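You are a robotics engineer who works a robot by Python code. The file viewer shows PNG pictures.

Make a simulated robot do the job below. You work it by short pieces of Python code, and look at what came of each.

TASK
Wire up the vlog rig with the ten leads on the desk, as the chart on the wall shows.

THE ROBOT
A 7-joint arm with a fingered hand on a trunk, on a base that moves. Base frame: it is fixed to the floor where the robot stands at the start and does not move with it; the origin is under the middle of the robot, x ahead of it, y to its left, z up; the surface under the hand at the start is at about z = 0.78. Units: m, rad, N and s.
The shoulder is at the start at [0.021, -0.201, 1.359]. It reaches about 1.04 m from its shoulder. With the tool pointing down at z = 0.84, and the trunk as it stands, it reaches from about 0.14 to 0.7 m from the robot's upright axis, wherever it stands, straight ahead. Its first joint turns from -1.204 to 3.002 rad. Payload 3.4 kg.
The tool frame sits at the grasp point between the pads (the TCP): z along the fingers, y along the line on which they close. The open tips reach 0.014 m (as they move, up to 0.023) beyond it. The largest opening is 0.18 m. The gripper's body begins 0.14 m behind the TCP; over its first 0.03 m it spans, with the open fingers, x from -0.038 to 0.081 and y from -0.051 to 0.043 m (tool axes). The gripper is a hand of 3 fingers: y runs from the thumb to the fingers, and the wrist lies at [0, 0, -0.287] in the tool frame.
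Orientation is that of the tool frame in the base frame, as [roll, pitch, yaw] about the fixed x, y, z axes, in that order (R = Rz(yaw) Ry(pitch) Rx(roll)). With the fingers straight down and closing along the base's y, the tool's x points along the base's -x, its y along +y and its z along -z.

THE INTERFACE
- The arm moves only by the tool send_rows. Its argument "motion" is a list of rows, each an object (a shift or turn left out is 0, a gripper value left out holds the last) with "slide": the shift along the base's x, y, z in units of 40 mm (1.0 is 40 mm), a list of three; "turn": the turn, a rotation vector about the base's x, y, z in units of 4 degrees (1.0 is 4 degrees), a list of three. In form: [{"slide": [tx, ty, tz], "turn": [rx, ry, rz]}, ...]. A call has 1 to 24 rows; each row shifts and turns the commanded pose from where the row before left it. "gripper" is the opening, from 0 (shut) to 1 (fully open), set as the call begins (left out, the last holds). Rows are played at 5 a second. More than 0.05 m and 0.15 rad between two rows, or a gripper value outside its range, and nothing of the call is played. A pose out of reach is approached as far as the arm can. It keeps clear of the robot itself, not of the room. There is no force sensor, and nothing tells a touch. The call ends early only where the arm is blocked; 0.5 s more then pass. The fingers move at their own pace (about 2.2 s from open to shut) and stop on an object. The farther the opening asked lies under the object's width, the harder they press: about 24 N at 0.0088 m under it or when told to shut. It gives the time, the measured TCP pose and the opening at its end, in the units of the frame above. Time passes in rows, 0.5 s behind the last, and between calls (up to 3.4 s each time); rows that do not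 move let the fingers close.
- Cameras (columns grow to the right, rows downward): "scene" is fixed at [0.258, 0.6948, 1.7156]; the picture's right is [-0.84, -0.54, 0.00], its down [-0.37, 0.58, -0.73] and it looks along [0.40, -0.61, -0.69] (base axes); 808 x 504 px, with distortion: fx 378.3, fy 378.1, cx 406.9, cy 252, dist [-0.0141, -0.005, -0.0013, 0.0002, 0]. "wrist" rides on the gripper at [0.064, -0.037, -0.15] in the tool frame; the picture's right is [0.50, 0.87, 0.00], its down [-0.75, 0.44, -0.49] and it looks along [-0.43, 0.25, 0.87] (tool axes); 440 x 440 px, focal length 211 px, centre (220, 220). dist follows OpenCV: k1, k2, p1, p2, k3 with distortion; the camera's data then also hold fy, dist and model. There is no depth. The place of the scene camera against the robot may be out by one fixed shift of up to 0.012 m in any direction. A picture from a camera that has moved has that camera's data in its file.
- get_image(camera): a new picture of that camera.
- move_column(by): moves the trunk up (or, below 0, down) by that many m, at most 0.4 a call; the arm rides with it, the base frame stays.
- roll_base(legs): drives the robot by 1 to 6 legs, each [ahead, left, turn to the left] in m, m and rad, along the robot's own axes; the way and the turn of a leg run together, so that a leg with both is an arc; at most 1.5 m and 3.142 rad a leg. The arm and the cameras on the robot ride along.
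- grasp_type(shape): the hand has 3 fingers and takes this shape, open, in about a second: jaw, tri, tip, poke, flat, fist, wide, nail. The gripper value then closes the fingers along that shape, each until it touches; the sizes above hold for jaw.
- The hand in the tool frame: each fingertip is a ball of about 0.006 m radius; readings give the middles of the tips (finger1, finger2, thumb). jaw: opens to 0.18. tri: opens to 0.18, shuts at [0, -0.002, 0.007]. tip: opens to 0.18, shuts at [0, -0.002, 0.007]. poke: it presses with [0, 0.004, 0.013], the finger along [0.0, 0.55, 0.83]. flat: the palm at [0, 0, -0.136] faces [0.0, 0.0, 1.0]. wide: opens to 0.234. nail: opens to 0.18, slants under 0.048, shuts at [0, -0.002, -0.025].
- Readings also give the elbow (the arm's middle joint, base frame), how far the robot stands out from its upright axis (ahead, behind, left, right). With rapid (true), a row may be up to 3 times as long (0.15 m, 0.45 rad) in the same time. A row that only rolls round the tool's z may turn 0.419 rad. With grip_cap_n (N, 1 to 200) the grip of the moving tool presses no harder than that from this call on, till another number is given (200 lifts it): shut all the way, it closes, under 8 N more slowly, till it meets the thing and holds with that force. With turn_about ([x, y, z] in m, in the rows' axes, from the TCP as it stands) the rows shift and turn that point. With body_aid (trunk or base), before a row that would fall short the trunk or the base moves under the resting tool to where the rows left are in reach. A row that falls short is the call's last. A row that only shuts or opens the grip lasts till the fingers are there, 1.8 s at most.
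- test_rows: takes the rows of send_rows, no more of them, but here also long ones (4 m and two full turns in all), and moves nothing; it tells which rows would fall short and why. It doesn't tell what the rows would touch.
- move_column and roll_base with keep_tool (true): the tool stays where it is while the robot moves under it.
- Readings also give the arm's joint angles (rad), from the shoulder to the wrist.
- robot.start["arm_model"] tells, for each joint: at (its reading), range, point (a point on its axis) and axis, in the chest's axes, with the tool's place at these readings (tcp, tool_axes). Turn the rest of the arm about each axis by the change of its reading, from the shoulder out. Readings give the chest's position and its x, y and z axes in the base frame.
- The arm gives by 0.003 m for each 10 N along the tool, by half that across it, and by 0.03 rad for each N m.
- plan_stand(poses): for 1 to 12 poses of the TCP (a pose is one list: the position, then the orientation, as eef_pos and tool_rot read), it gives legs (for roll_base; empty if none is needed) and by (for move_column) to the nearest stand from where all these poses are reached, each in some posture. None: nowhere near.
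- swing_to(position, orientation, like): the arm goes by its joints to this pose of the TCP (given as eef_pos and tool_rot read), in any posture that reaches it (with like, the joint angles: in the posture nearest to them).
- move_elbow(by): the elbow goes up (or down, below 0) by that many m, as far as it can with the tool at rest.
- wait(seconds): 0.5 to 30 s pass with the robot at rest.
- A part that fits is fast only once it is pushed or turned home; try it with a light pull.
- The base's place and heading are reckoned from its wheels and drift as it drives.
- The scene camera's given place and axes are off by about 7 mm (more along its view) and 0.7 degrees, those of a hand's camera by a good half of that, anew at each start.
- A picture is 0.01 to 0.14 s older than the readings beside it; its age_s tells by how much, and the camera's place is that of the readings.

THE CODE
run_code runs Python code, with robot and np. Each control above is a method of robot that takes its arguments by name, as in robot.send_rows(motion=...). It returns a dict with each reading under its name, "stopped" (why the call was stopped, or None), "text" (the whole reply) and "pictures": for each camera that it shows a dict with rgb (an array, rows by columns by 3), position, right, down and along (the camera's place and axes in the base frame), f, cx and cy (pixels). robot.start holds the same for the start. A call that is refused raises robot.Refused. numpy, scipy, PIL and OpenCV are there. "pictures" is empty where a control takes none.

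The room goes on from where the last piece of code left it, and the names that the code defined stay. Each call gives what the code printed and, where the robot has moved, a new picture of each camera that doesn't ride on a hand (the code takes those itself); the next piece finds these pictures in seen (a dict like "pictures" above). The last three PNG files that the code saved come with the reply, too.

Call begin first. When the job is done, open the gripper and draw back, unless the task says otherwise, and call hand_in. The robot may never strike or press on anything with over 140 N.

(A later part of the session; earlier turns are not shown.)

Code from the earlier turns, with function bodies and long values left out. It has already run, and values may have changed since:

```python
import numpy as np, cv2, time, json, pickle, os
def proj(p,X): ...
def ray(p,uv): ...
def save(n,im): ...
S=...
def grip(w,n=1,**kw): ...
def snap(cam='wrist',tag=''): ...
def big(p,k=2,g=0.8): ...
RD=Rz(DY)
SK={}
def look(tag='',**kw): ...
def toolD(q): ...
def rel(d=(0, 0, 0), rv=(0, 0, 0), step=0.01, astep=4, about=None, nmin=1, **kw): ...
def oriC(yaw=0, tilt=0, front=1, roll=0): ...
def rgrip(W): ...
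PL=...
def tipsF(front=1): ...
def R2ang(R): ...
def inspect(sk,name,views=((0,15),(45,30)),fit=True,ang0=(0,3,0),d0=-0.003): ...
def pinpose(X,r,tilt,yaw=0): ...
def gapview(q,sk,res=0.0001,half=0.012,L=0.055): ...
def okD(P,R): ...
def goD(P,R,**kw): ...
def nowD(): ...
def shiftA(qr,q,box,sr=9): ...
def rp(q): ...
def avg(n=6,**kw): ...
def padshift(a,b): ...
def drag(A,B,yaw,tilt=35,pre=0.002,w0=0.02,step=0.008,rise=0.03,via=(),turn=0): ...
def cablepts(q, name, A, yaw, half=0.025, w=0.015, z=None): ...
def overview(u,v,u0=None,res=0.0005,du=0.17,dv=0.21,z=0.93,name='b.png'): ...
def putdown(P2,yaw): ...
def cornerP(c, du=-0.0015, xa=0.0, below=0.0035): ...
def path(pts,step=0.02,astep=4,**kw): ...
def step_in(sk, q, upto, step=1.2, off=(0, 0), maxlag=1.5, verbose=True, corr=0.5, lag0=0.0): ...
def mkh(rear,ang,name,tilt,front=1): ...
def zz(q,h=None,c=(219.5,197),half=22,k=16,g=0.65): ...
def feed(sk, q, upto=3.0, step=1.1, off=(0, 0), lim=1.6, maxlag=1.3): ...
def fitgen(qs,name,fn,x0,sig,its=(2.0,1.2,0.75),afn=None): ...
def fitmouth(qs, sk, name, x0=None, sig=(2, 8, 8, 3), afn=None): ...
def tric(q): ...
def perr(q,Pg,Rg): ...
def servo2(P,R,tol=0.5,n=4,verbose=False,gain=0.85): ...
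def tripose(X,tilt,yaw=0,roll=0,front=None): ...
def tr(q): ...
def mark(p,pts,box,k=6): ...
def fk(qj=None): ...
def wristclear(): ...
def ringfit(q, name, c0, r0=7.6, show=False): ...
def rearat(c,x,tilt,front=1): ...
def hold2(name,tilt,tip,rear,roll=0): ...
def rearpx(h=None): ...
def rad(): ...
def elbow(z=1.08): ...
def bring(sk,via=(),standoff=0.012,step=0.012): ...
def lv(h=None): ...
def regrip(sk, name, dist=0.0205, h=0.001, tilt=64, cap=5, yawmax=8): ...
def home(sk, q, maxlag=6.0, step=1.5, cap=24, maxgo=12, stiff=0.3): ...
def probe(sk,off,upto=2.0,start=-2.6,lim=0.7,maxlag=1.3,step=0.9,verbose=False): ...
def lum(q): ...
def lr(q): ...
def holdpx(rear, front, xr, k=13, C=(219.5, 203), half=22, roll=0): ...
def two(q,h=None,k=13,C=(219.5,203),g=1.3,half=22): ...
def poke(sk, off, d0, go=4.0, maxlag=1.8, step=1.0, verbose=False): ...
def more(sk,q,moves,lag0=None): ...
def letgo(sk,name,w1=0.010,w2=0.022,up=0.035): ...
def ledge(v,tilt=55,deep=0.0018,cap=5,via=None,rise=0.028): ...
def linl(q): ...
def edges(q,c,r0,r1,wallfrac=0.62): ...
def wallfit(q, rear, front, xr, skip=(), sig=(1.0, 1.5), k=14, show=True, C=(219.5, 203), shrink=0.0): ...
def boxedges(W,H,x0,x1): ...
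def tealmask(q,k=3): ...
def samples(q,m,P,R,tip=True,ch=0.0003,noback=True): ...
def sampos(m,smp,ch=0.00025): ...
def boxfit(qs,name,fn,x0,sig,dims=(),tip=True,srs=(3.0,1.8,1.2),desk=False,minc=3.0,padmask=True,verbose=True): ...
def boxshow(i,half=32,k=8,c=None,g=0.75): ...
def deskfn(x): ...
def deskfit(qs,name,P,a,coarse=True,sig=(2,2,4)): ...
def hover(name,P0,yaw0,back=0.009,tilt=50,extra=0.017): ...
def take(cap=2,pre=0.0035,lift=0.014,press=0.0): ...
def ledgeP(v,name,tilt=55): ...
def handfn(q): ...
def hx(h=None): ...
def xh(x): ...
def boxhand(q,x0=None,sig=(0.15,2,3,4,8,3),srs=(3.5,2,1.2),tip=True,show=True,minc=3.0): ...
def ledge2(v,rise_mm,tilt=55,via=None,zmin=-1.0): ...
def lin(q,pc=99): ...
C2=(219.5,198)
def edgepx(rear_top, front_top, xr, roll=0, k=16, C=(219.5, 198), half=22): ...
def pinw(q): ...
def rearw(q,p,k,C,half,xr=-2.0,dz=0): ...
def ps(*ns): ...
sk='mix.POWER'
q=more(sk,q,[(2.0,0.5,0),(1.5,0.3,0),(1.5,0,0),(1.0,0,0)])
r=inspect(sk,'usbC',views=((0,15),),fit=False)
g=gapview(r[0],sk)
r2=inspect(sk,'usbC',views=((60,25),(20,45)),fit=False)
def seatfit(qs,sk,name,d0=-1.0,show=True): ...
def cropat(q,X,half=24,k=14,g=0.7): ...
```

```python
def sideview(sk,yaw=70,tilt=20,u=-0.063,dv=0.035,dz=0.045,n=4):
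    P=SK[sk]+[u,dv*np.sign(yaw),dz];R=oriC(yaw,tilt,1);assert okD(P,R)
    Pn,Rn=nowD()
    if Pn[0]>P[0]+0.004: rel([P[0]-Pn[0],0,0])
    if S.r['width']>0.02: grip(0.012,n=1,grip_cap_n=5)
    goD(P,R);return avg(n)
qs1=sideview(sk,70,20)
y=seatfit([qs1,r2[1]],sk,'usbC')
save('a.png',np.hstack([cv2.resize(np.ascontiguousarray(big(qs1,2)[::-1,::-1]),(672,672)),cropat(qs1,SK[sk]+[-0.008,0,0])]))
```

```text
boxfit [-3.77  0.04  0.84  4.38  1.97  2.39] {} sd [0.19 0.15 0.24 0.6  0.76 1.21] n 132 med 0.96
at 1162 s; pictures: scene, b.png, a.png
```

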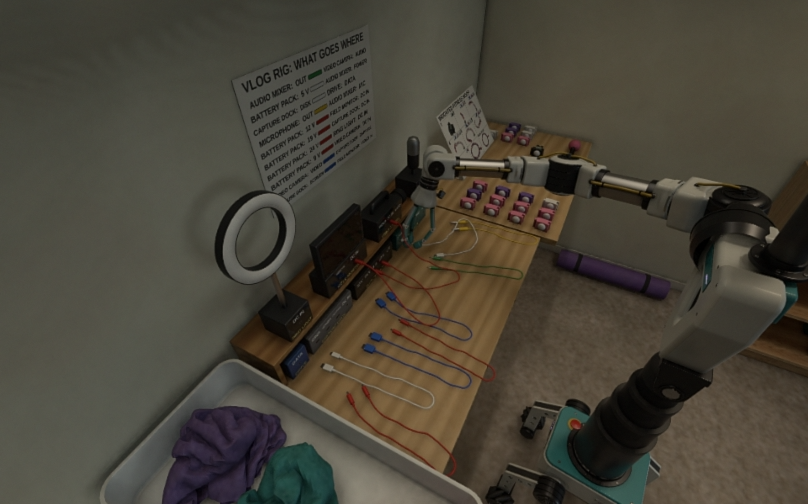

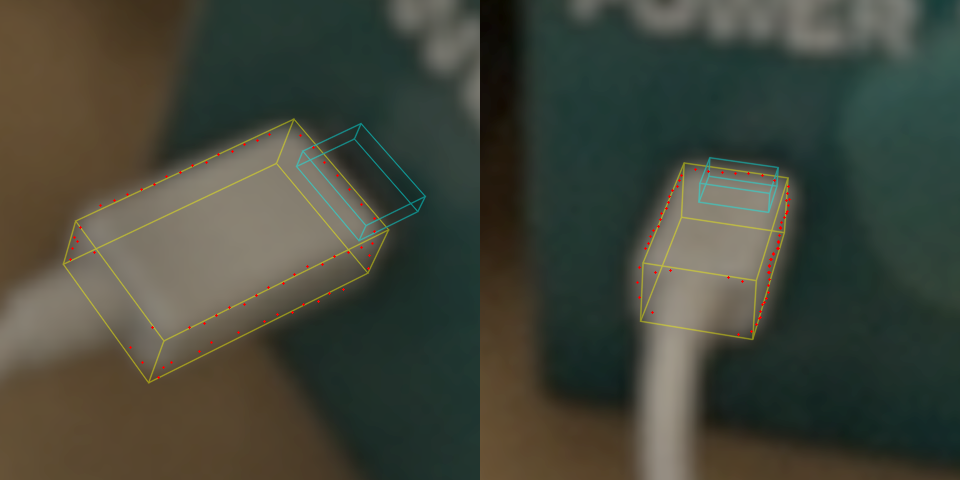

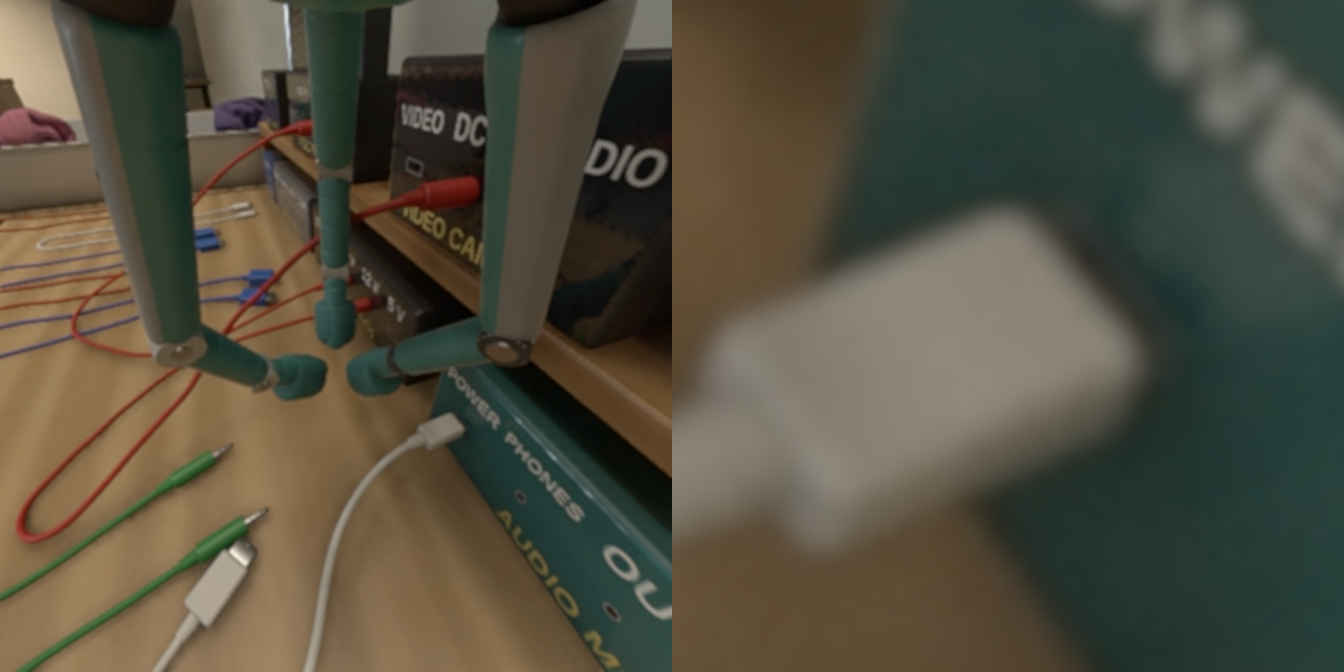

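```python
code='''
def sideview(sk,yaw=70,tilt=20,u=-0.063,dv=0.035,dz=0.045,n=4):
    P=SK[sk]+[u,dv*np.sign(yaw),dz];R=oriC(yaw,tilt,1);assert okD(P,R)
    Pn,Rn=nowD()
    if Pn[0]>P[0]+0.004: rel([P[0]-Pn[0],0,0])
    if S.r['width']>0.02: grip(0.012,n=1,grip_cap_n=5)
    goD(P,R);return avg(n)
def cropat(q,X,half=24,k=14,g=0.7):
    c=proj(q,RD@np.array(X));return zz(q,None,c=tuple(c),half=half,k=k,g=g)
def seatfit(qs,sk,name,d0=-1.0,show=True,sig=(3,1,1,3,3,2)):
    P0=SK[sk]
    fn=lambda x:(P0+np.array(x[:3])/1000,np.array(x[3:6]))
    y=boxfit(qs,name,fn,(d0,0,0,0,2,0),sig,srs=(3,2,1.2),tip=False,verbose=True)
    if show: save('b.png',np.hstack([boxshow(i,24,10) for i in range(len(S.obs))]))
    return y
def onu(q,uv,u):
    d=RD.T@ray(q,np.array(uv));o=RD.T@q['position'];return o+d*(u-o[0])/d[0]
def pushin(sk,q,Xr,maxlag=7.0,step=1.2,goal=(0,0),maxgo=8,gain=0.6,lag0=0.0,nmax=20):
    # push along +u, keeping the plug's rear (tracked in the picture) on the socket's axis
    m=PL[S.name];ref=q;uv0=proj(q,RD@Xr);hw=m['W']*500/0.78;hh=m['H']*500/0.78
    box=(int(round(uv0[0]-hw-1)),int(round(uv0[1]-hh*0.3)),int(round(uv0[0]+hw+2)),int(round(uv0[1]+hh+4)))
    P,R=toolD(q);Hr=R.T@(Xr-P);X=Xr.copy();u0=X[0];cmd=X[0]*1000+lag0;lag=lag0;S.pl=[q];snap=False
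    for k in range(nmax):
        e=(X-SK[sk])[1:]*1000-np.array(goal);c=np.clip(-gain*e,-0.7,0.7);c[np.abs(e)<0.25]=0
        rel(np.r_[step,c]/1000);cmd+=step;q=look();s=shiftA(ref,q,box,5);P,R=toolD(q);pu=X[0];pl=lag
        X=onu(q,uv0+(s[:2] if np.isfinite(s[0]) else 0),(P+R@Hr)[0]);lag=cmd-X[0]*1000;S.pl.append(q)
        print('   rear',((X-SK[sk])*1000).round(2),'lag %.2f adv %.2f'%(lag,(X[0]-pu)*1000),s.round(2),S.r['width'],q['n'])
        if pl>1.5 and (X[0]-pu)*1000>step+0.5: snap=True;print('   SNAP')
        if lag>maxlag or (snap and lag>3.5) or (X[0]-u0)*1000>maxgo or not np.isfinite(s[0]): break
    S.lag=lag;S.Xr=X;return q
def repinch(sk,name,Xp,tilt=62,clear=0.0026,cap=3):
    # Xp: where the two lower fingertips shall meet the plug's sides
    m=PL[name];S.name=name;S.tilt=tilt;r=rgrip(m['W']);Pg,Rg=pinpose(Xp,r,tilt,0);assert okD(Pg,Rg)
    grip(2*rgrip(m['W']+2*clear)-0.012,n=1,grip_cap_n=5)
    goD(Pg+[-0.02,0,0.03],Rg);goD(Pg+[-0.002,0,0.013],Rg,step=0.012);q=servo2(Pg+[0,0,0.011],Rg,tol=0.5,n=2)
    rel([0,0,-0.0105],step=0.005);q=servo2(Pg,Rg,tol=0.45,n=2);print('  at',perr(q,Pg,Rg),tipsF());S.Pg=(Pg,Rg)
    return q
'''
open('lib13.py','w').write(code);exec(code)
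elbow()
Xp=SK[sk]+np.array([-3.8-23.5+6.0,-0.6,0.4])/1000
q=repinch(sk,'usbC',Xp);print(wristclear())
qo=avg(3);save('a.png',np.hstack([zz(qo,None,c=C2,k=12,half=30)]))
```

```text
at (array([-0.03, -0.28,  0.02]), array([-0.1 ,  0.27, -0.09])) [[-8.8, -14.8, 6.9], [17.7, -0.2, 8.5], [-8.0, 14.6, 8.2]]
(74, 0.79)
at 1172 s; pictures: scene, a.png
```

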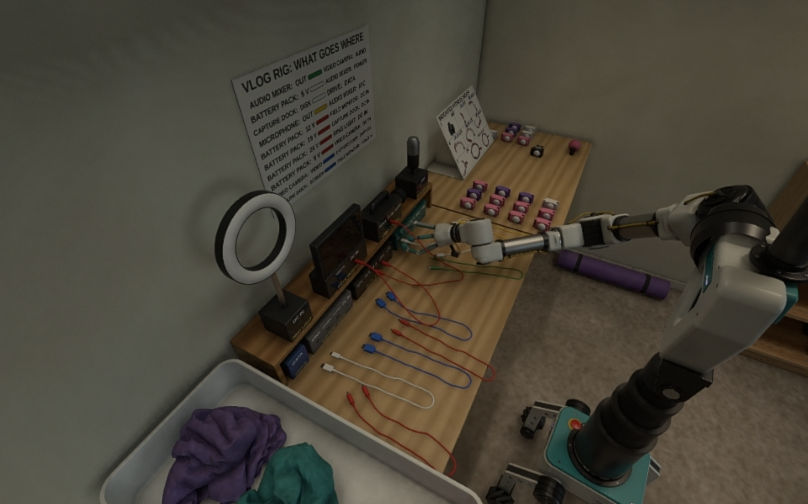

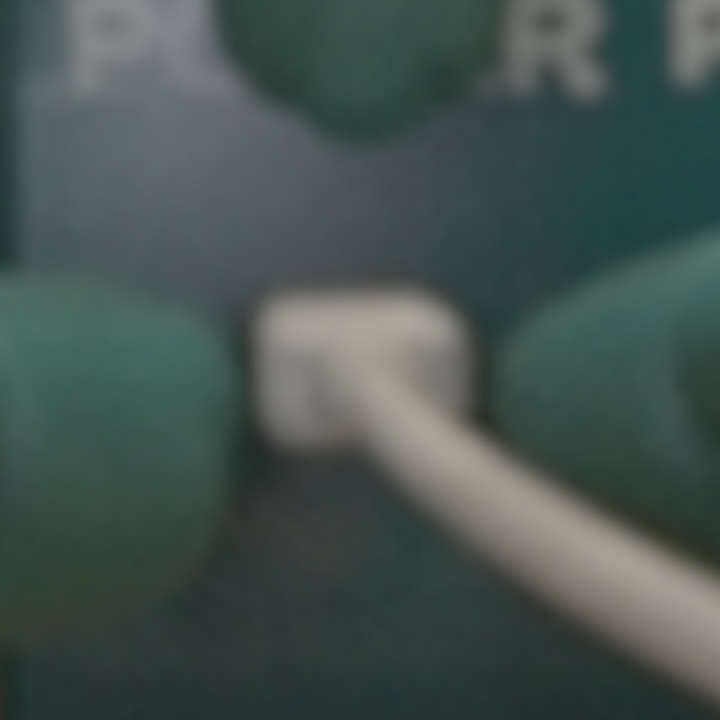

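```python
wg=2*rgrip(PL['usbC']['W'])-0.012
grip(wg-0.009,n=6,grip_cap_n=3);q1=look();print(perr(q1,*S.Pg),tipsF(),S.r['width'])
grip(wg-0.009,n=3,grip_cap_n=24);q2=avg(3);print(perr(q2,*S.Pg),tipsF(),S.r['width'])
P0=SK[sk];fn=lambda x:(P0+np.array(x[:3])/1000,np.array(x[3:6]))
y=boxfit([q2],'usbC',fn,(-3.8,0,0.6,1,1,1),(0.3,0.4,0.4,3,3,3),srs=(2,1.2),tip=False)
m,P,R=S.geo;Xr=P-R[:,0]*m['L'];print((Xr-SK[sk])*1000)
save('a.png',np.hstack([zz(q1,None,c=C2,k=10,half=24),zz(q2,None,c=C2,k=10,half=24),boxshow(0,24,10,c=C2)]))
```

```text
(array([-0.25, -0.33,  0.01]), array([-0.1 ,  0.29, -0.09])) [[-5.6, -12.7, 8.4], [4.6, 0.5, 3.8], [-5.8, 9.4, 7.1]] 0.0093
(array([-0.28, -0.23,  0.19]), array([-0.09,  0.29, -0.1 ])) [[-5.9, -11.2, 7.0], [4.3, 0.0, 4.6], [-5.8, 9.4, 7.1]] 0.0082
 boxfit [-3.78  0.18  1.25  1.    1.06 -0.45] {} sd [0.3  0.22 0.11 0.71 0.58 1.7 ] n 53 med 0.27
[-27.2708  -0.2262   0.8131]
at 1175 s; pictures: scene, a.png
```

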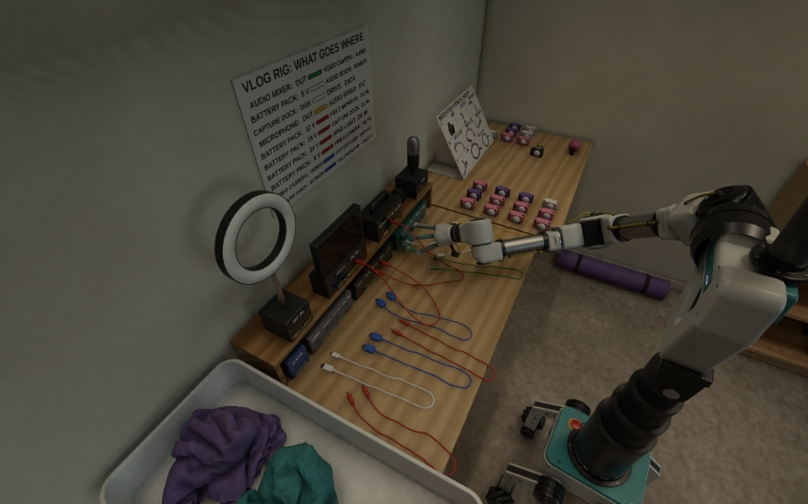

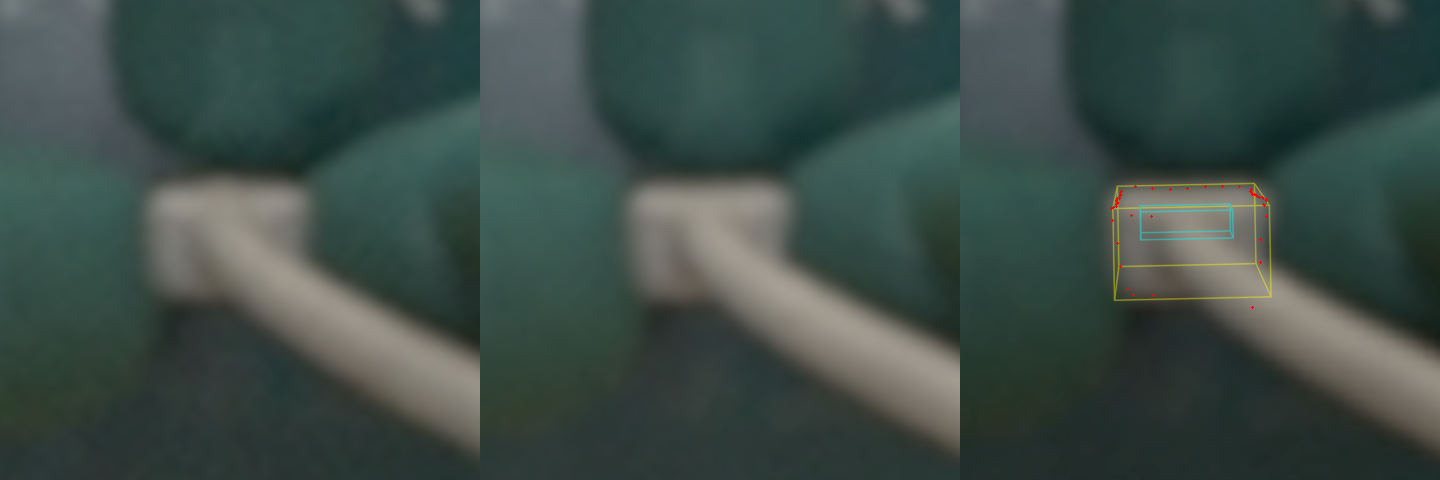

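```python
q=pushin(sk,q2,Xr,maxlag=7.0,goal=(0.1,0.9))
save('a.png',np.hstack([zz(q2,None,c=C2,k=12,half=24),zz(q,None,c=C2,k=12,half=24)]));print(tipsF())
```

```text
rear [-26.94  -0.1    0.31] lag 0.87 adv 0.33 [ 0.03 -0.15  0.97] 0.0083 12
   rear [-26.84  -0.11   0.28] lag 1.97 adv 0.10 [-0.13 -0.22  0.97] 0.0083 13
   rear [-25.81  -0.64   0.59] lag 2.14 adv 1.04 [-0.83 -0.47  0.94] 0.0098 13
   rear [-24.73   0.22   0.44] lag 2.26 adv 1.08 [-0.56 -0.86  0.96] 0.0103 13
   rear [-24.42  -0.36   0.97] lag 3.15 adv 0.31 [-1.13 -0.88  0.96] 0.0102 14
   rear [-24.2   -0.65   0.88] lag 4.13 adv 0.22 [-1.13 -0.64  0.95] 0.0105 12
   rear [-21.69  -0.23   0.06] lag 2.82 adv 2.51 [-1.1  -1.08  0.98] 0.0104 12
   SNAP
   rear [-20.99   0.17   0.53] lag 3.32 adv 0.71 [-0.88 -0.92  0.98] 0.0105 13
   rear [-20.74   0.2    0.56] lag 4.27 adv 0.25 [-0.78 -0.98  0.97] 0.0106 11
[[-6.5, -10.6, 5.4], [0.5, -0.5, 4.1], [-5.3, 9.8, 6.6]]
at 1181 s; pictures: scene, a.png
```

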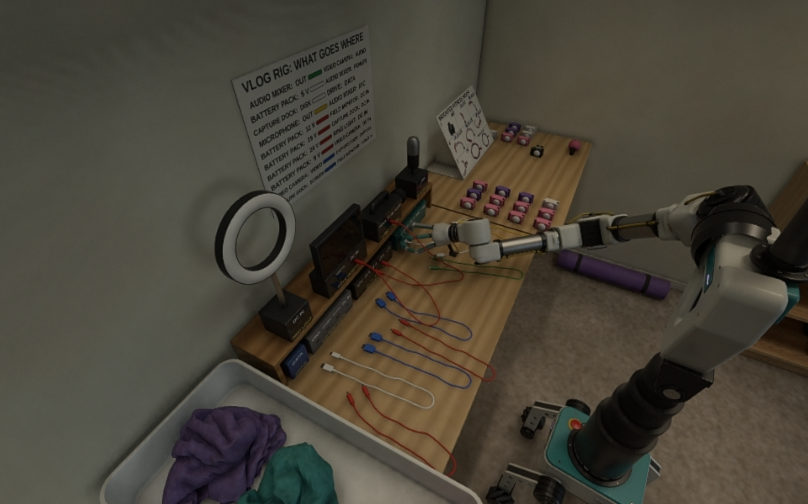

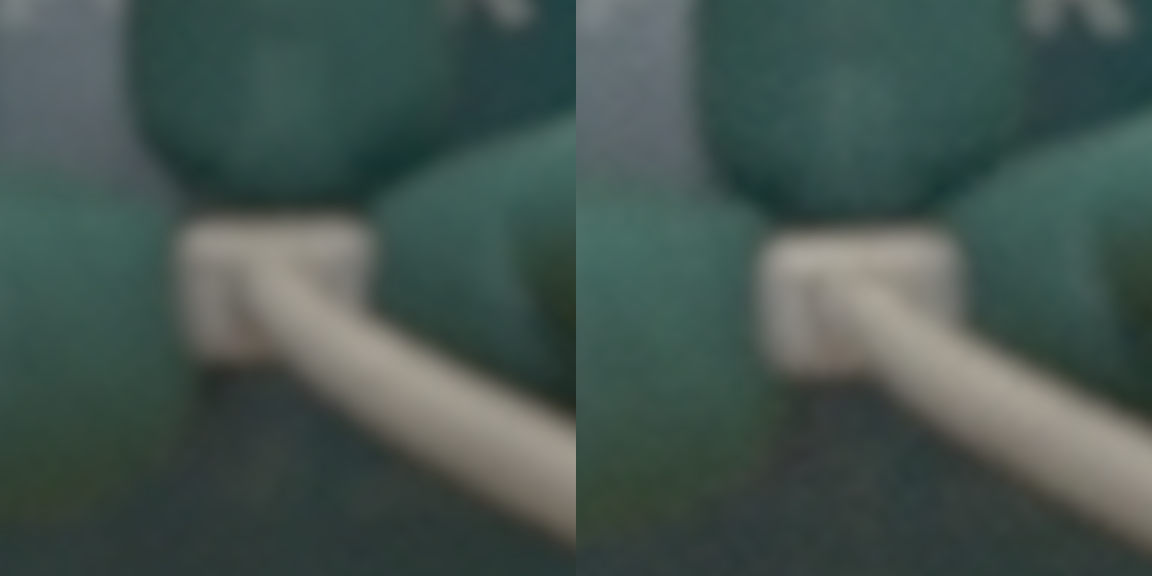

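```python
q=more(sk,q,[(1.0,0,0)])
letgo(sk,'usbC',w1=0.006)
qs1=sideview(sk,70,20)
y=seatfit([qs1],sk,'usbC',d0=-0.5,sig=(3,0.3,0.5,2,2,2))
save('a.png',np.hstack([cv2.resize(np.ascontiguousarray(big(qs1,2)[::-1,::-1]),(672,672)),cropat(qs1,SK[sk]+[-0.008,0,0])]))
```

```text
push [-12.11   0.14   7.54] lag 5.14 adv 0.13 [[-6.5, -10.6, 5.4], [0.5, -0.5, 4.1], [-5.3, 9.8, 6.6]] 13
 boxfit [-2.85 -1.04  3.42  4.15 -6.63  0.82] {} sd [0.72 0.51 1.04 0.69 1.27 0.94] n 72 med 0.57
at 1193 s; pictures: scene, b.png, a.png
```

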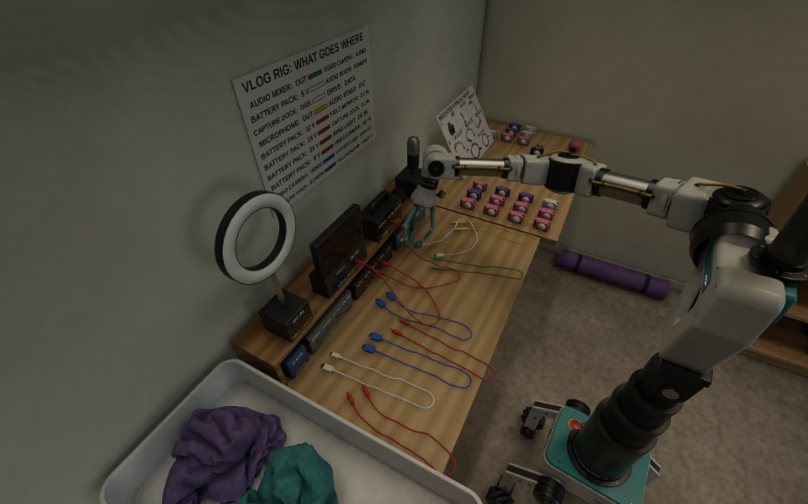

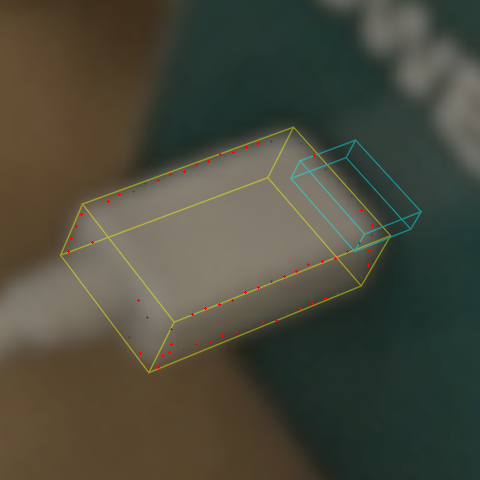

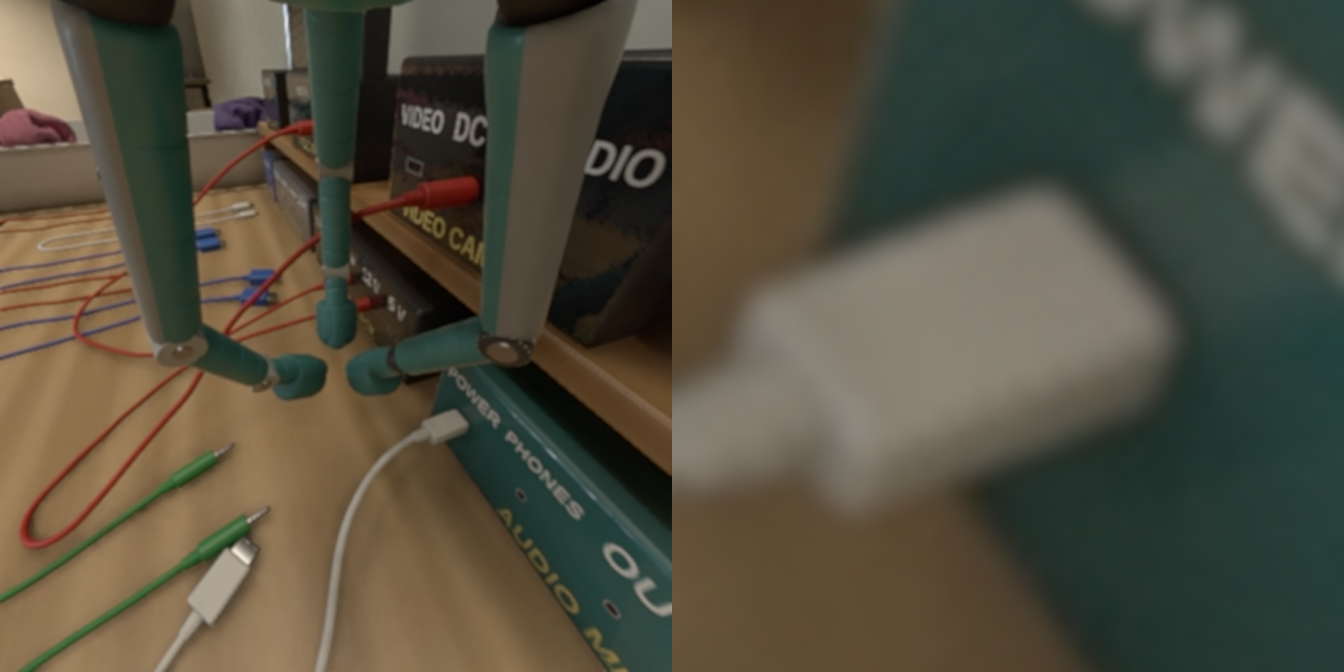

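```python
y=seatfit([qs1],sk,'usbC',d0=-0.5,sig=(3,0.02,0.02,1,0.3,2),show=False)
overview(0.68,-0.27)
```

```text
boxfit [-0.06  0.01  0.   -2.34  1.94  0.18] {} sd [0.12 0.02 0.02 0.38 0.31 1.14] n 71 med 1.01
at 1199 s; pictures: scene, b.png
```

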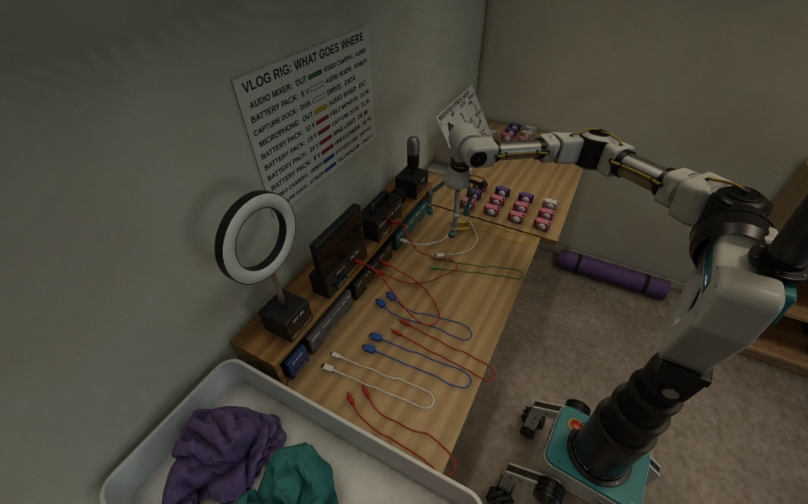

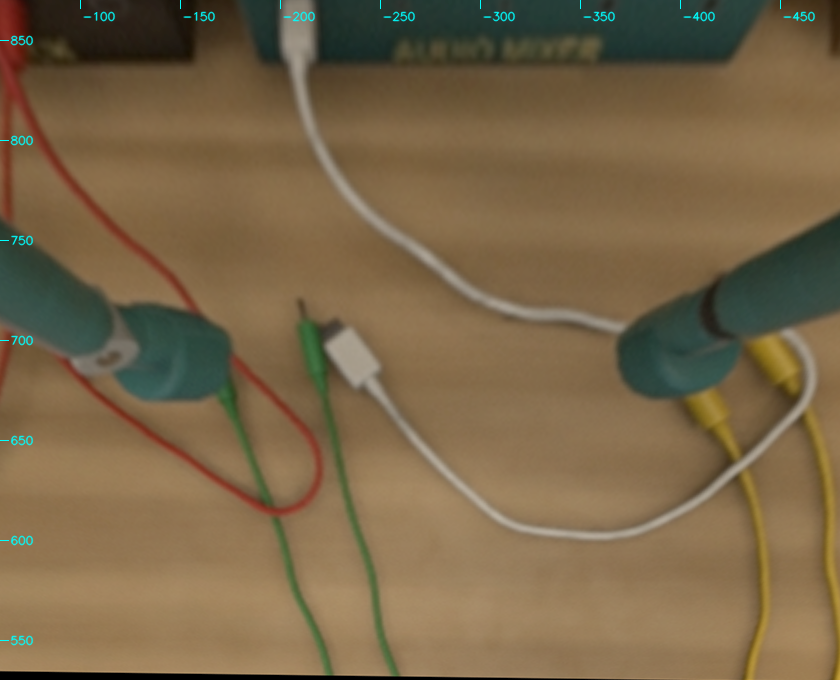

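```python
elbow()
drag((0.654,-0.266),(0.630,-0.289),42)
overview(0.66,-0.27)
```

```text
pressed [ 1.2 -0.1  1.6] [[-2.5, -4.5, 6.4], [3.7, -1.2, 6.6], [-2.1, 3.2, 6.7]]
 end z 1.1
at 1218 s; pictures: scene, b.png
```

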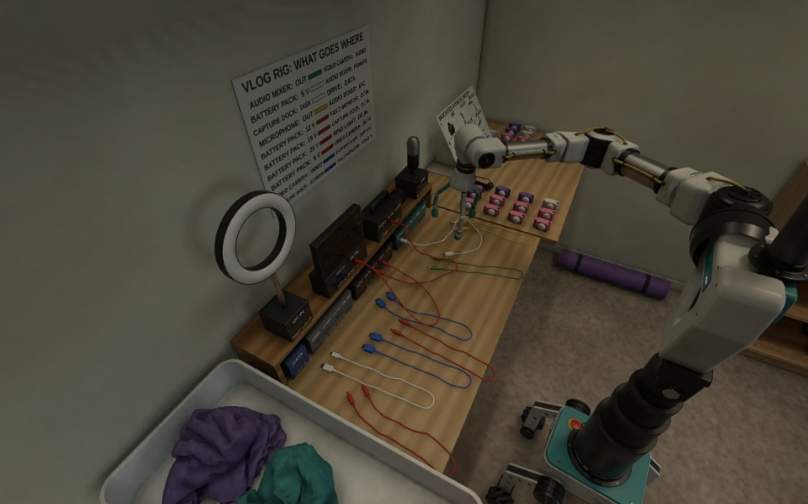

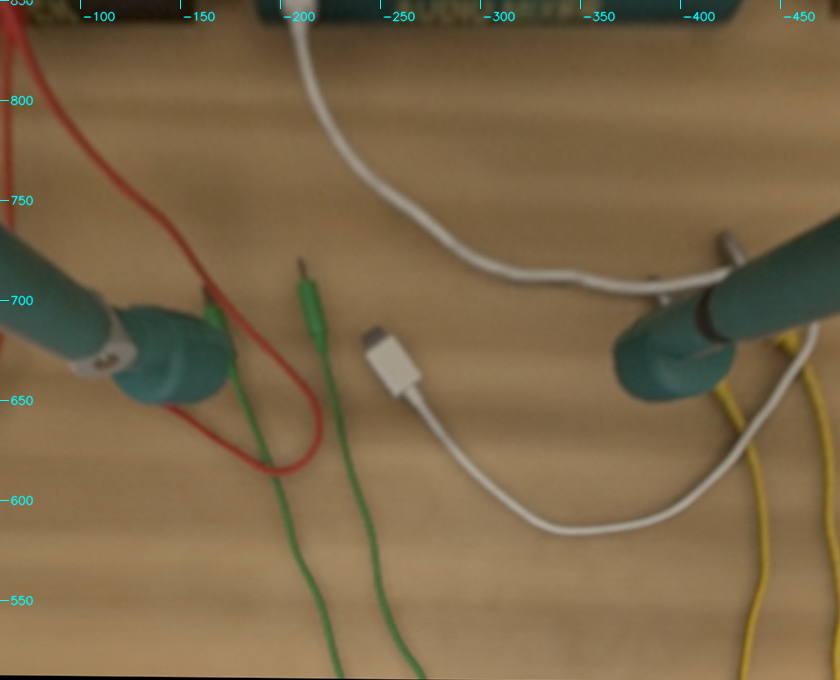

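```python
elbow();S.ang=(0,0,0)
q1,q2=hover('usbA',(0.677,-0.250),33,back=0.007,tilt=52,extra=0.014)
print(wristclear())
```

```text
plug [ 677.2 -249.3  785.4] [34.4  0.   0. ]
(159, 0.26)
at 1223 s; pictures: scene, a.png
```

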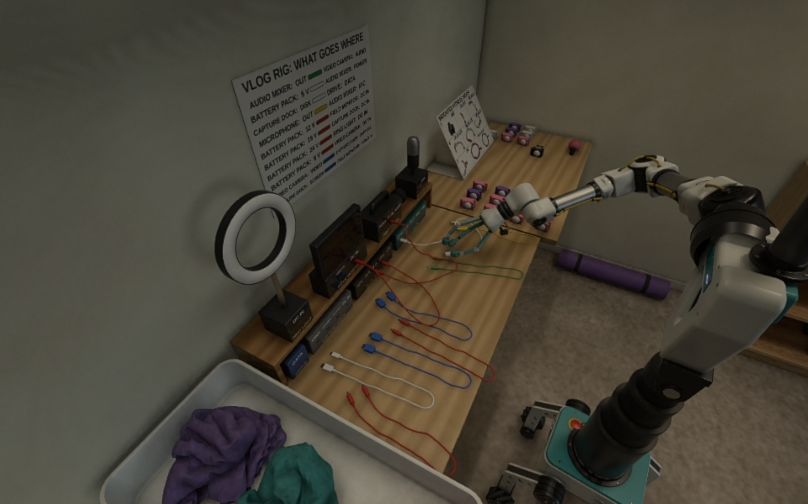

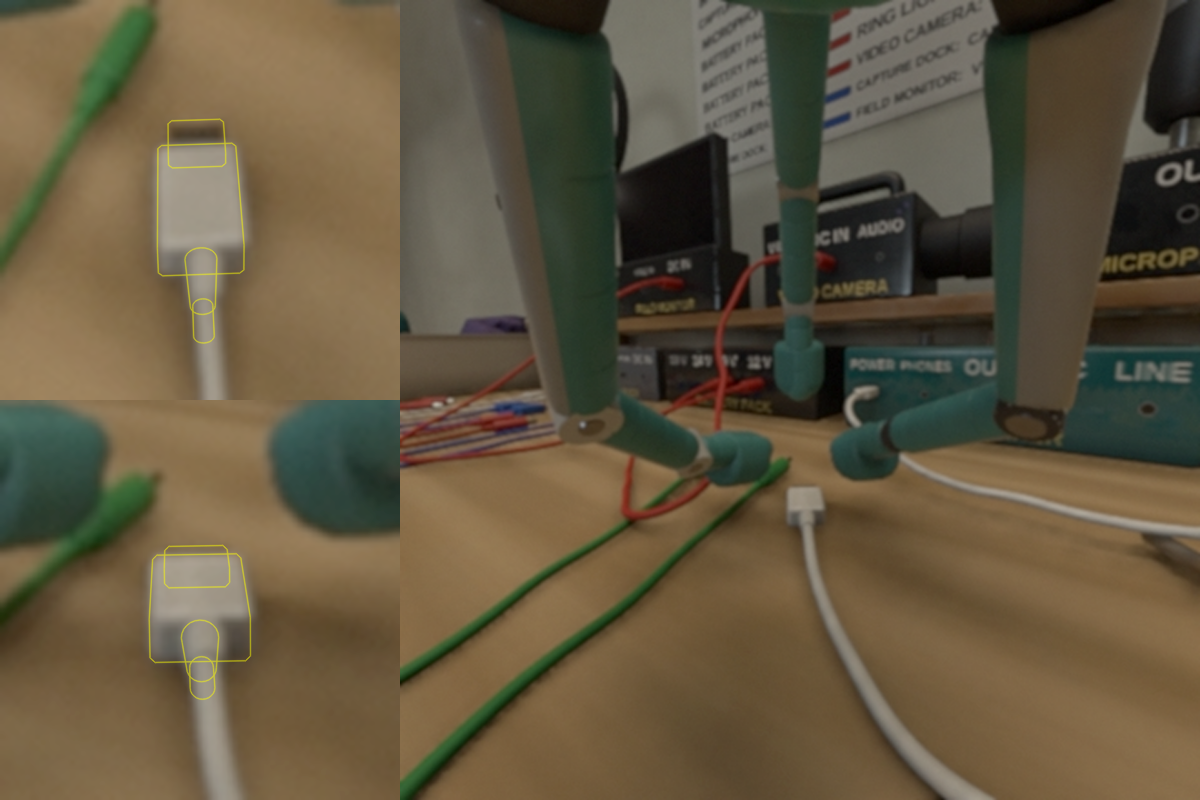

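```python
qd=take(cap=2.5,pre=0.004)
im=boxhand(qd);save('a.png',np.hstack([im,zz(qd,None,c=C2,k=10,half=22)]))
```

```text
shut [ 0.7 -0.1 -1.2] 0.0175 [[-6.5, -13.8, 7.0], [10.8, -0.0, 6.3], [-7.8, 12.3, 7.0]]
 lifted [ 0.4 -0.6 12. ] 0.0166 [[-7.2, -13.6, 6.6], [10.8, -0.0, 6.3], [-7.9, 12.9, 6.8]]
 on desk tip [ 30.05   0.09 -12.77] rear [ -3.93   1.26 -12.69] ang [-1.97 -0.14  0.1 ] [2.5 1.7 0. ]
 shift [-1.4  -0.9   0.98]
   tip [ 30.03  -0.14 -12.42] rear [ -3.94   0.56 -13.76] ang [-1.18  2.25  2.26] n 64
at 1230 s; pictures: scene, b.png, a.png
```

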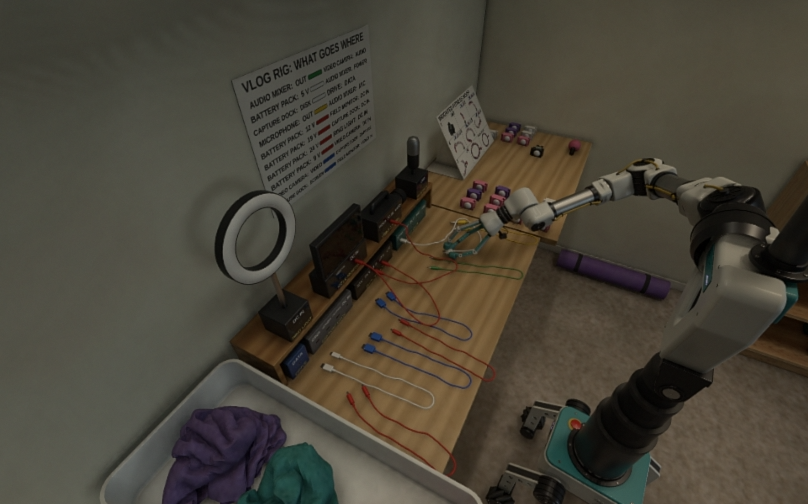

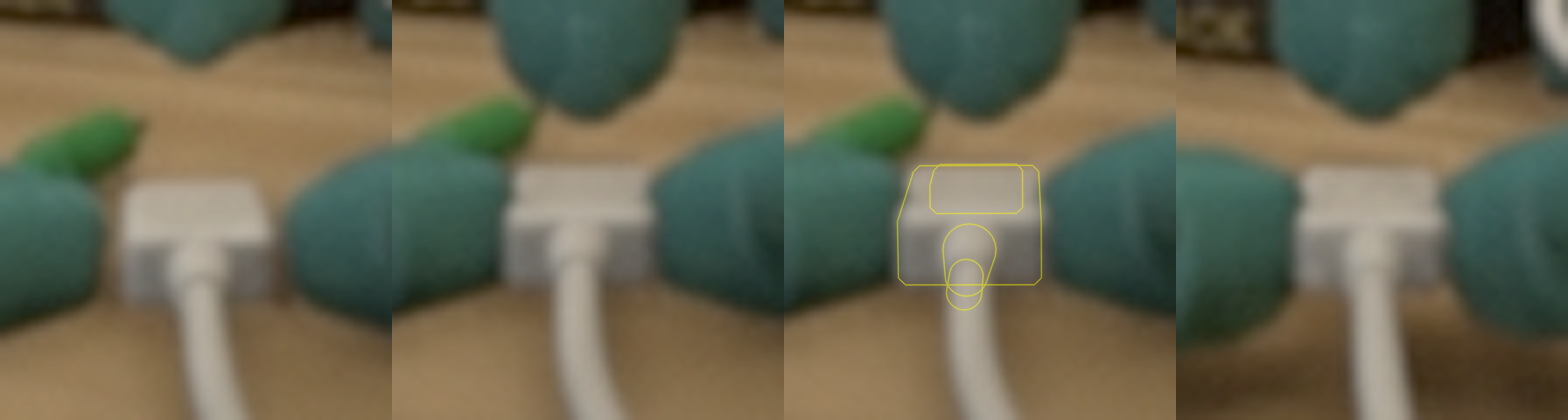

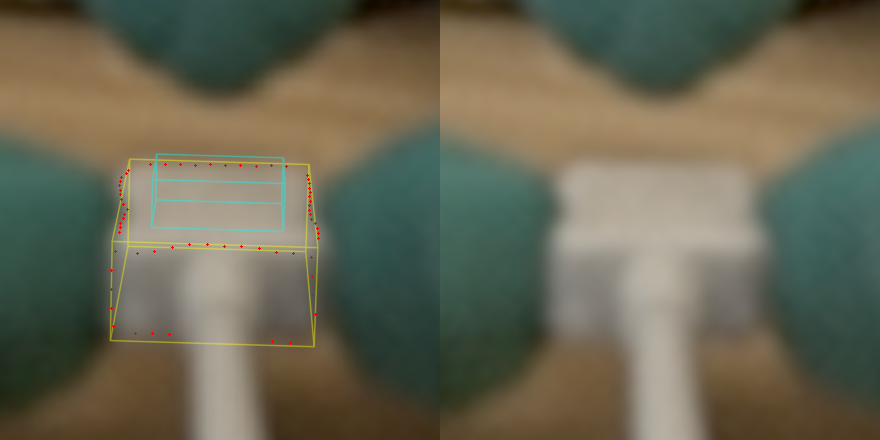

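```python
sk='bat.5';wg=2*rgrip(PL['usbA']['W'])-0.012
grip(wg-0.009,n=2,grip_cap_n=5);q=look();print(tipsF(),S.r['width']);im0=boxhand(q)
P,R=nowD();R0=oriC(0,52,1)
path([(P+[-0.01,0,0.045],oriC(20,52,1)),(np.array([0.64,-0.19,0.865]),R0),(np.array([0.66,-0.12,0.865]),R0),(np.array([0.73,-0.118,0.842]),R0),(np.array([0.765,-0.131,0.832]),R0)],step=0.014)
qv=avg(5);print(tipsF(),S.r['width'],wristclear());im1=boxhand(qv)
save('a.png',np.hstack([im0,im1,zz(qv,None,c=C2,k=10,half=22)]));save('b.png',np.ascontiguousarray(big(qv,2)[::-1,::-1]))
```

```text
[[-7.2, -13.6, 6.6], [10.8, -0.0, 6.3], [-7.9, 12.9, 6.8]] 0.0166
   tip [ 30.01   0.21 -12.47] rear [ -3.95   0.25 -14.04] ang [-0.08  2.64  1.76] n 63
STOPPED: stopped in row 16: the arm was blocked; the commanded pose is now the measured one
[[-3.8, -13.5, 6.6], [4.4, 0.6, 3.4], [-7.1, 12.1, 6.6]] 0.0153 (31, 0.15)
   tip [28.74 -5.64 16.18] rear [ 7.76  7.3  -7.24] ang [-31.68  43.54  52.71] n 65
at 1235 s; pictures: scene, a.png, b.png
```

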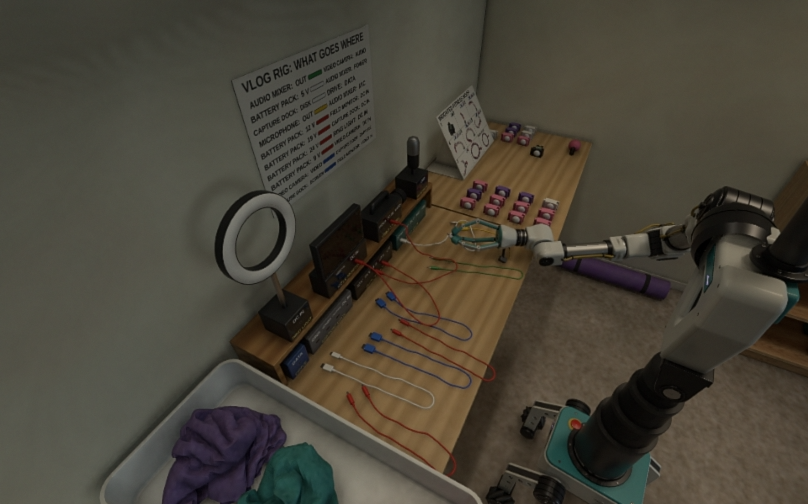

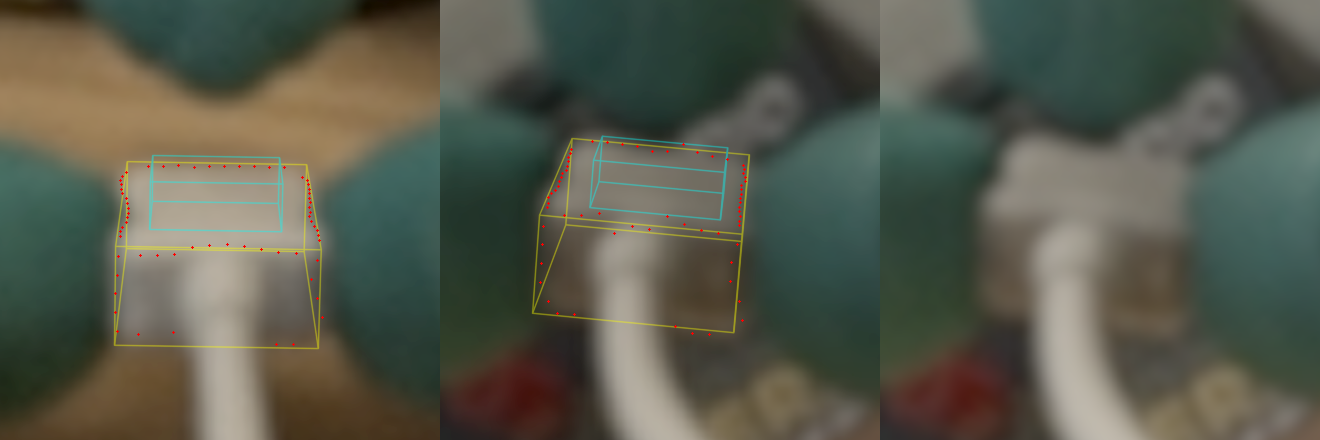

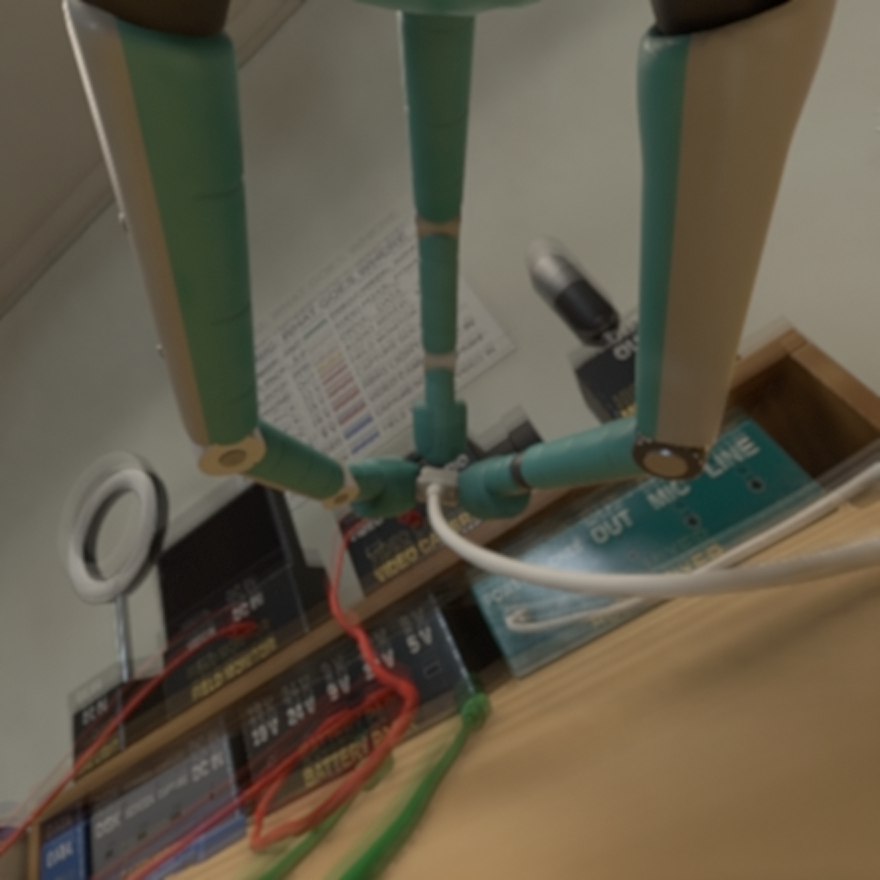

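```python
print(S.r['text'])
P,R=nowD();print(P,R2ang(R@oriC(0,52,1).T),R.round(2))
print(robot.start['arm_model'])
p,a,tcp=fk();print(np.array(p)@RD if False else np.round(p,3))
q=snap();save('b.png',np.ascontiguousarray(big(q,2)[::-1,::-1]))
sc=robot.get_image(camera='scene')['pictures']['scene'];save('a.png',cv2.resize(sc['rgb'][130:400,380:808],None,fx=3,fy=3,interpolation=cv2.INTER_CUBIC))
```

```text
t: 1234.2
eef_pos: [0.6715, -0.1993, 0.8613]
tool_rot: [1.592, 0.607, 2.137]
width: 0.0153
shape: jaw
fingertips: [[0.01, 0.0098, 0.0066], [-0.0041, 0.0017, 0.0034], [0.0001, -0.014, 0.0066]]
joint angles: [0.115, 0.756, -0.525, 1.794, 0.534, 0.105, -0.468]
elbow: [0.0821, -0.4531, 0.9279]
joints allow a turn about the tool's z of: [4.189, -3.84]
trunk travel left (down, up): [-0.323, 0.219]
robot x, y, heading: [-0.0031, 0.0007, -0.003]
stands out: [0.692, 0.255, 0.236, 0.544]
chest position: [0.0166, -0.0051, 1.2165]
chest axes: [[0.9985, 0.0006, -0.0541], [-0.0005, 1.0, 0.0036], [0.0541, -0.0035, 0.9985]]
stopped in row 16: the arm was blocked; the commanded pose is now the measured one
[ 0.6496 -0.262   0.8613] [ 25.1183 -14.9478  -4.9518] [[-0.37 -0.24  0.9 ]
 [ 0.73  0.52  0.44]
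 [-0.57  0.82 -0.02]]
{'at': [1.1849, 1.43134, -0.97861, 2.10888, 1.62682, -1.77779, -0.90408], 'range': [[-1.15192, 2.96706], [-0.40143, 2.56563], [-2.56563, 2.56563], [0.03491, 2.51327], [-2.86234, 2.86234], [-2.00713, 2.00713], [-3.00197, 3.00197]], 'point': [[0.0176, -0.118, 0.0013], [0.0176, -0.1929, 0.0017], [0.0325, -0.3073, -0.0036], [0.0984, -0.5704, -0.0094], [0.2052, -0.5267, 0.0159], [0.4316, -0.432, 0.0658], [0.4319, -0.4326, 0.0108]], 'axis': [[0.0, -1.0, 0.0059], [-0.3748, -0.0055, -0.9271], [0.1289, -0.9906, -0.0463], [-0.2015, -0.0718, 0.9769], [0.7677, 0.6078, 0.203], [0.6187, -0.7856, 0.0126], [0.0057, -0.0115, -0.9999]], 'slides': [False, False, False, False, False, False, False], 'tcp': [0.4333, -0.4353, -0.2214], 'tool_axes': [[-1.0, -0.0004, -0.0057], [-0.0003, 0.9999, -0.0115], [0.0057, -0.0115, -0.9999]]}
[[ 0.034 -0.123  1.216]
 [ 0.034 -0.198  1.217]
 [ 0.04  -0.277  1.133]
 [ 0.08  -0.451  0.928]
 [ 0.185 -0.412  0.89 ]
 [ 0.426 -0.345  0.87 ]
 [ 0.472 -0.316  0.869]]
at 1235 s; pictures: b.png, a.png
```

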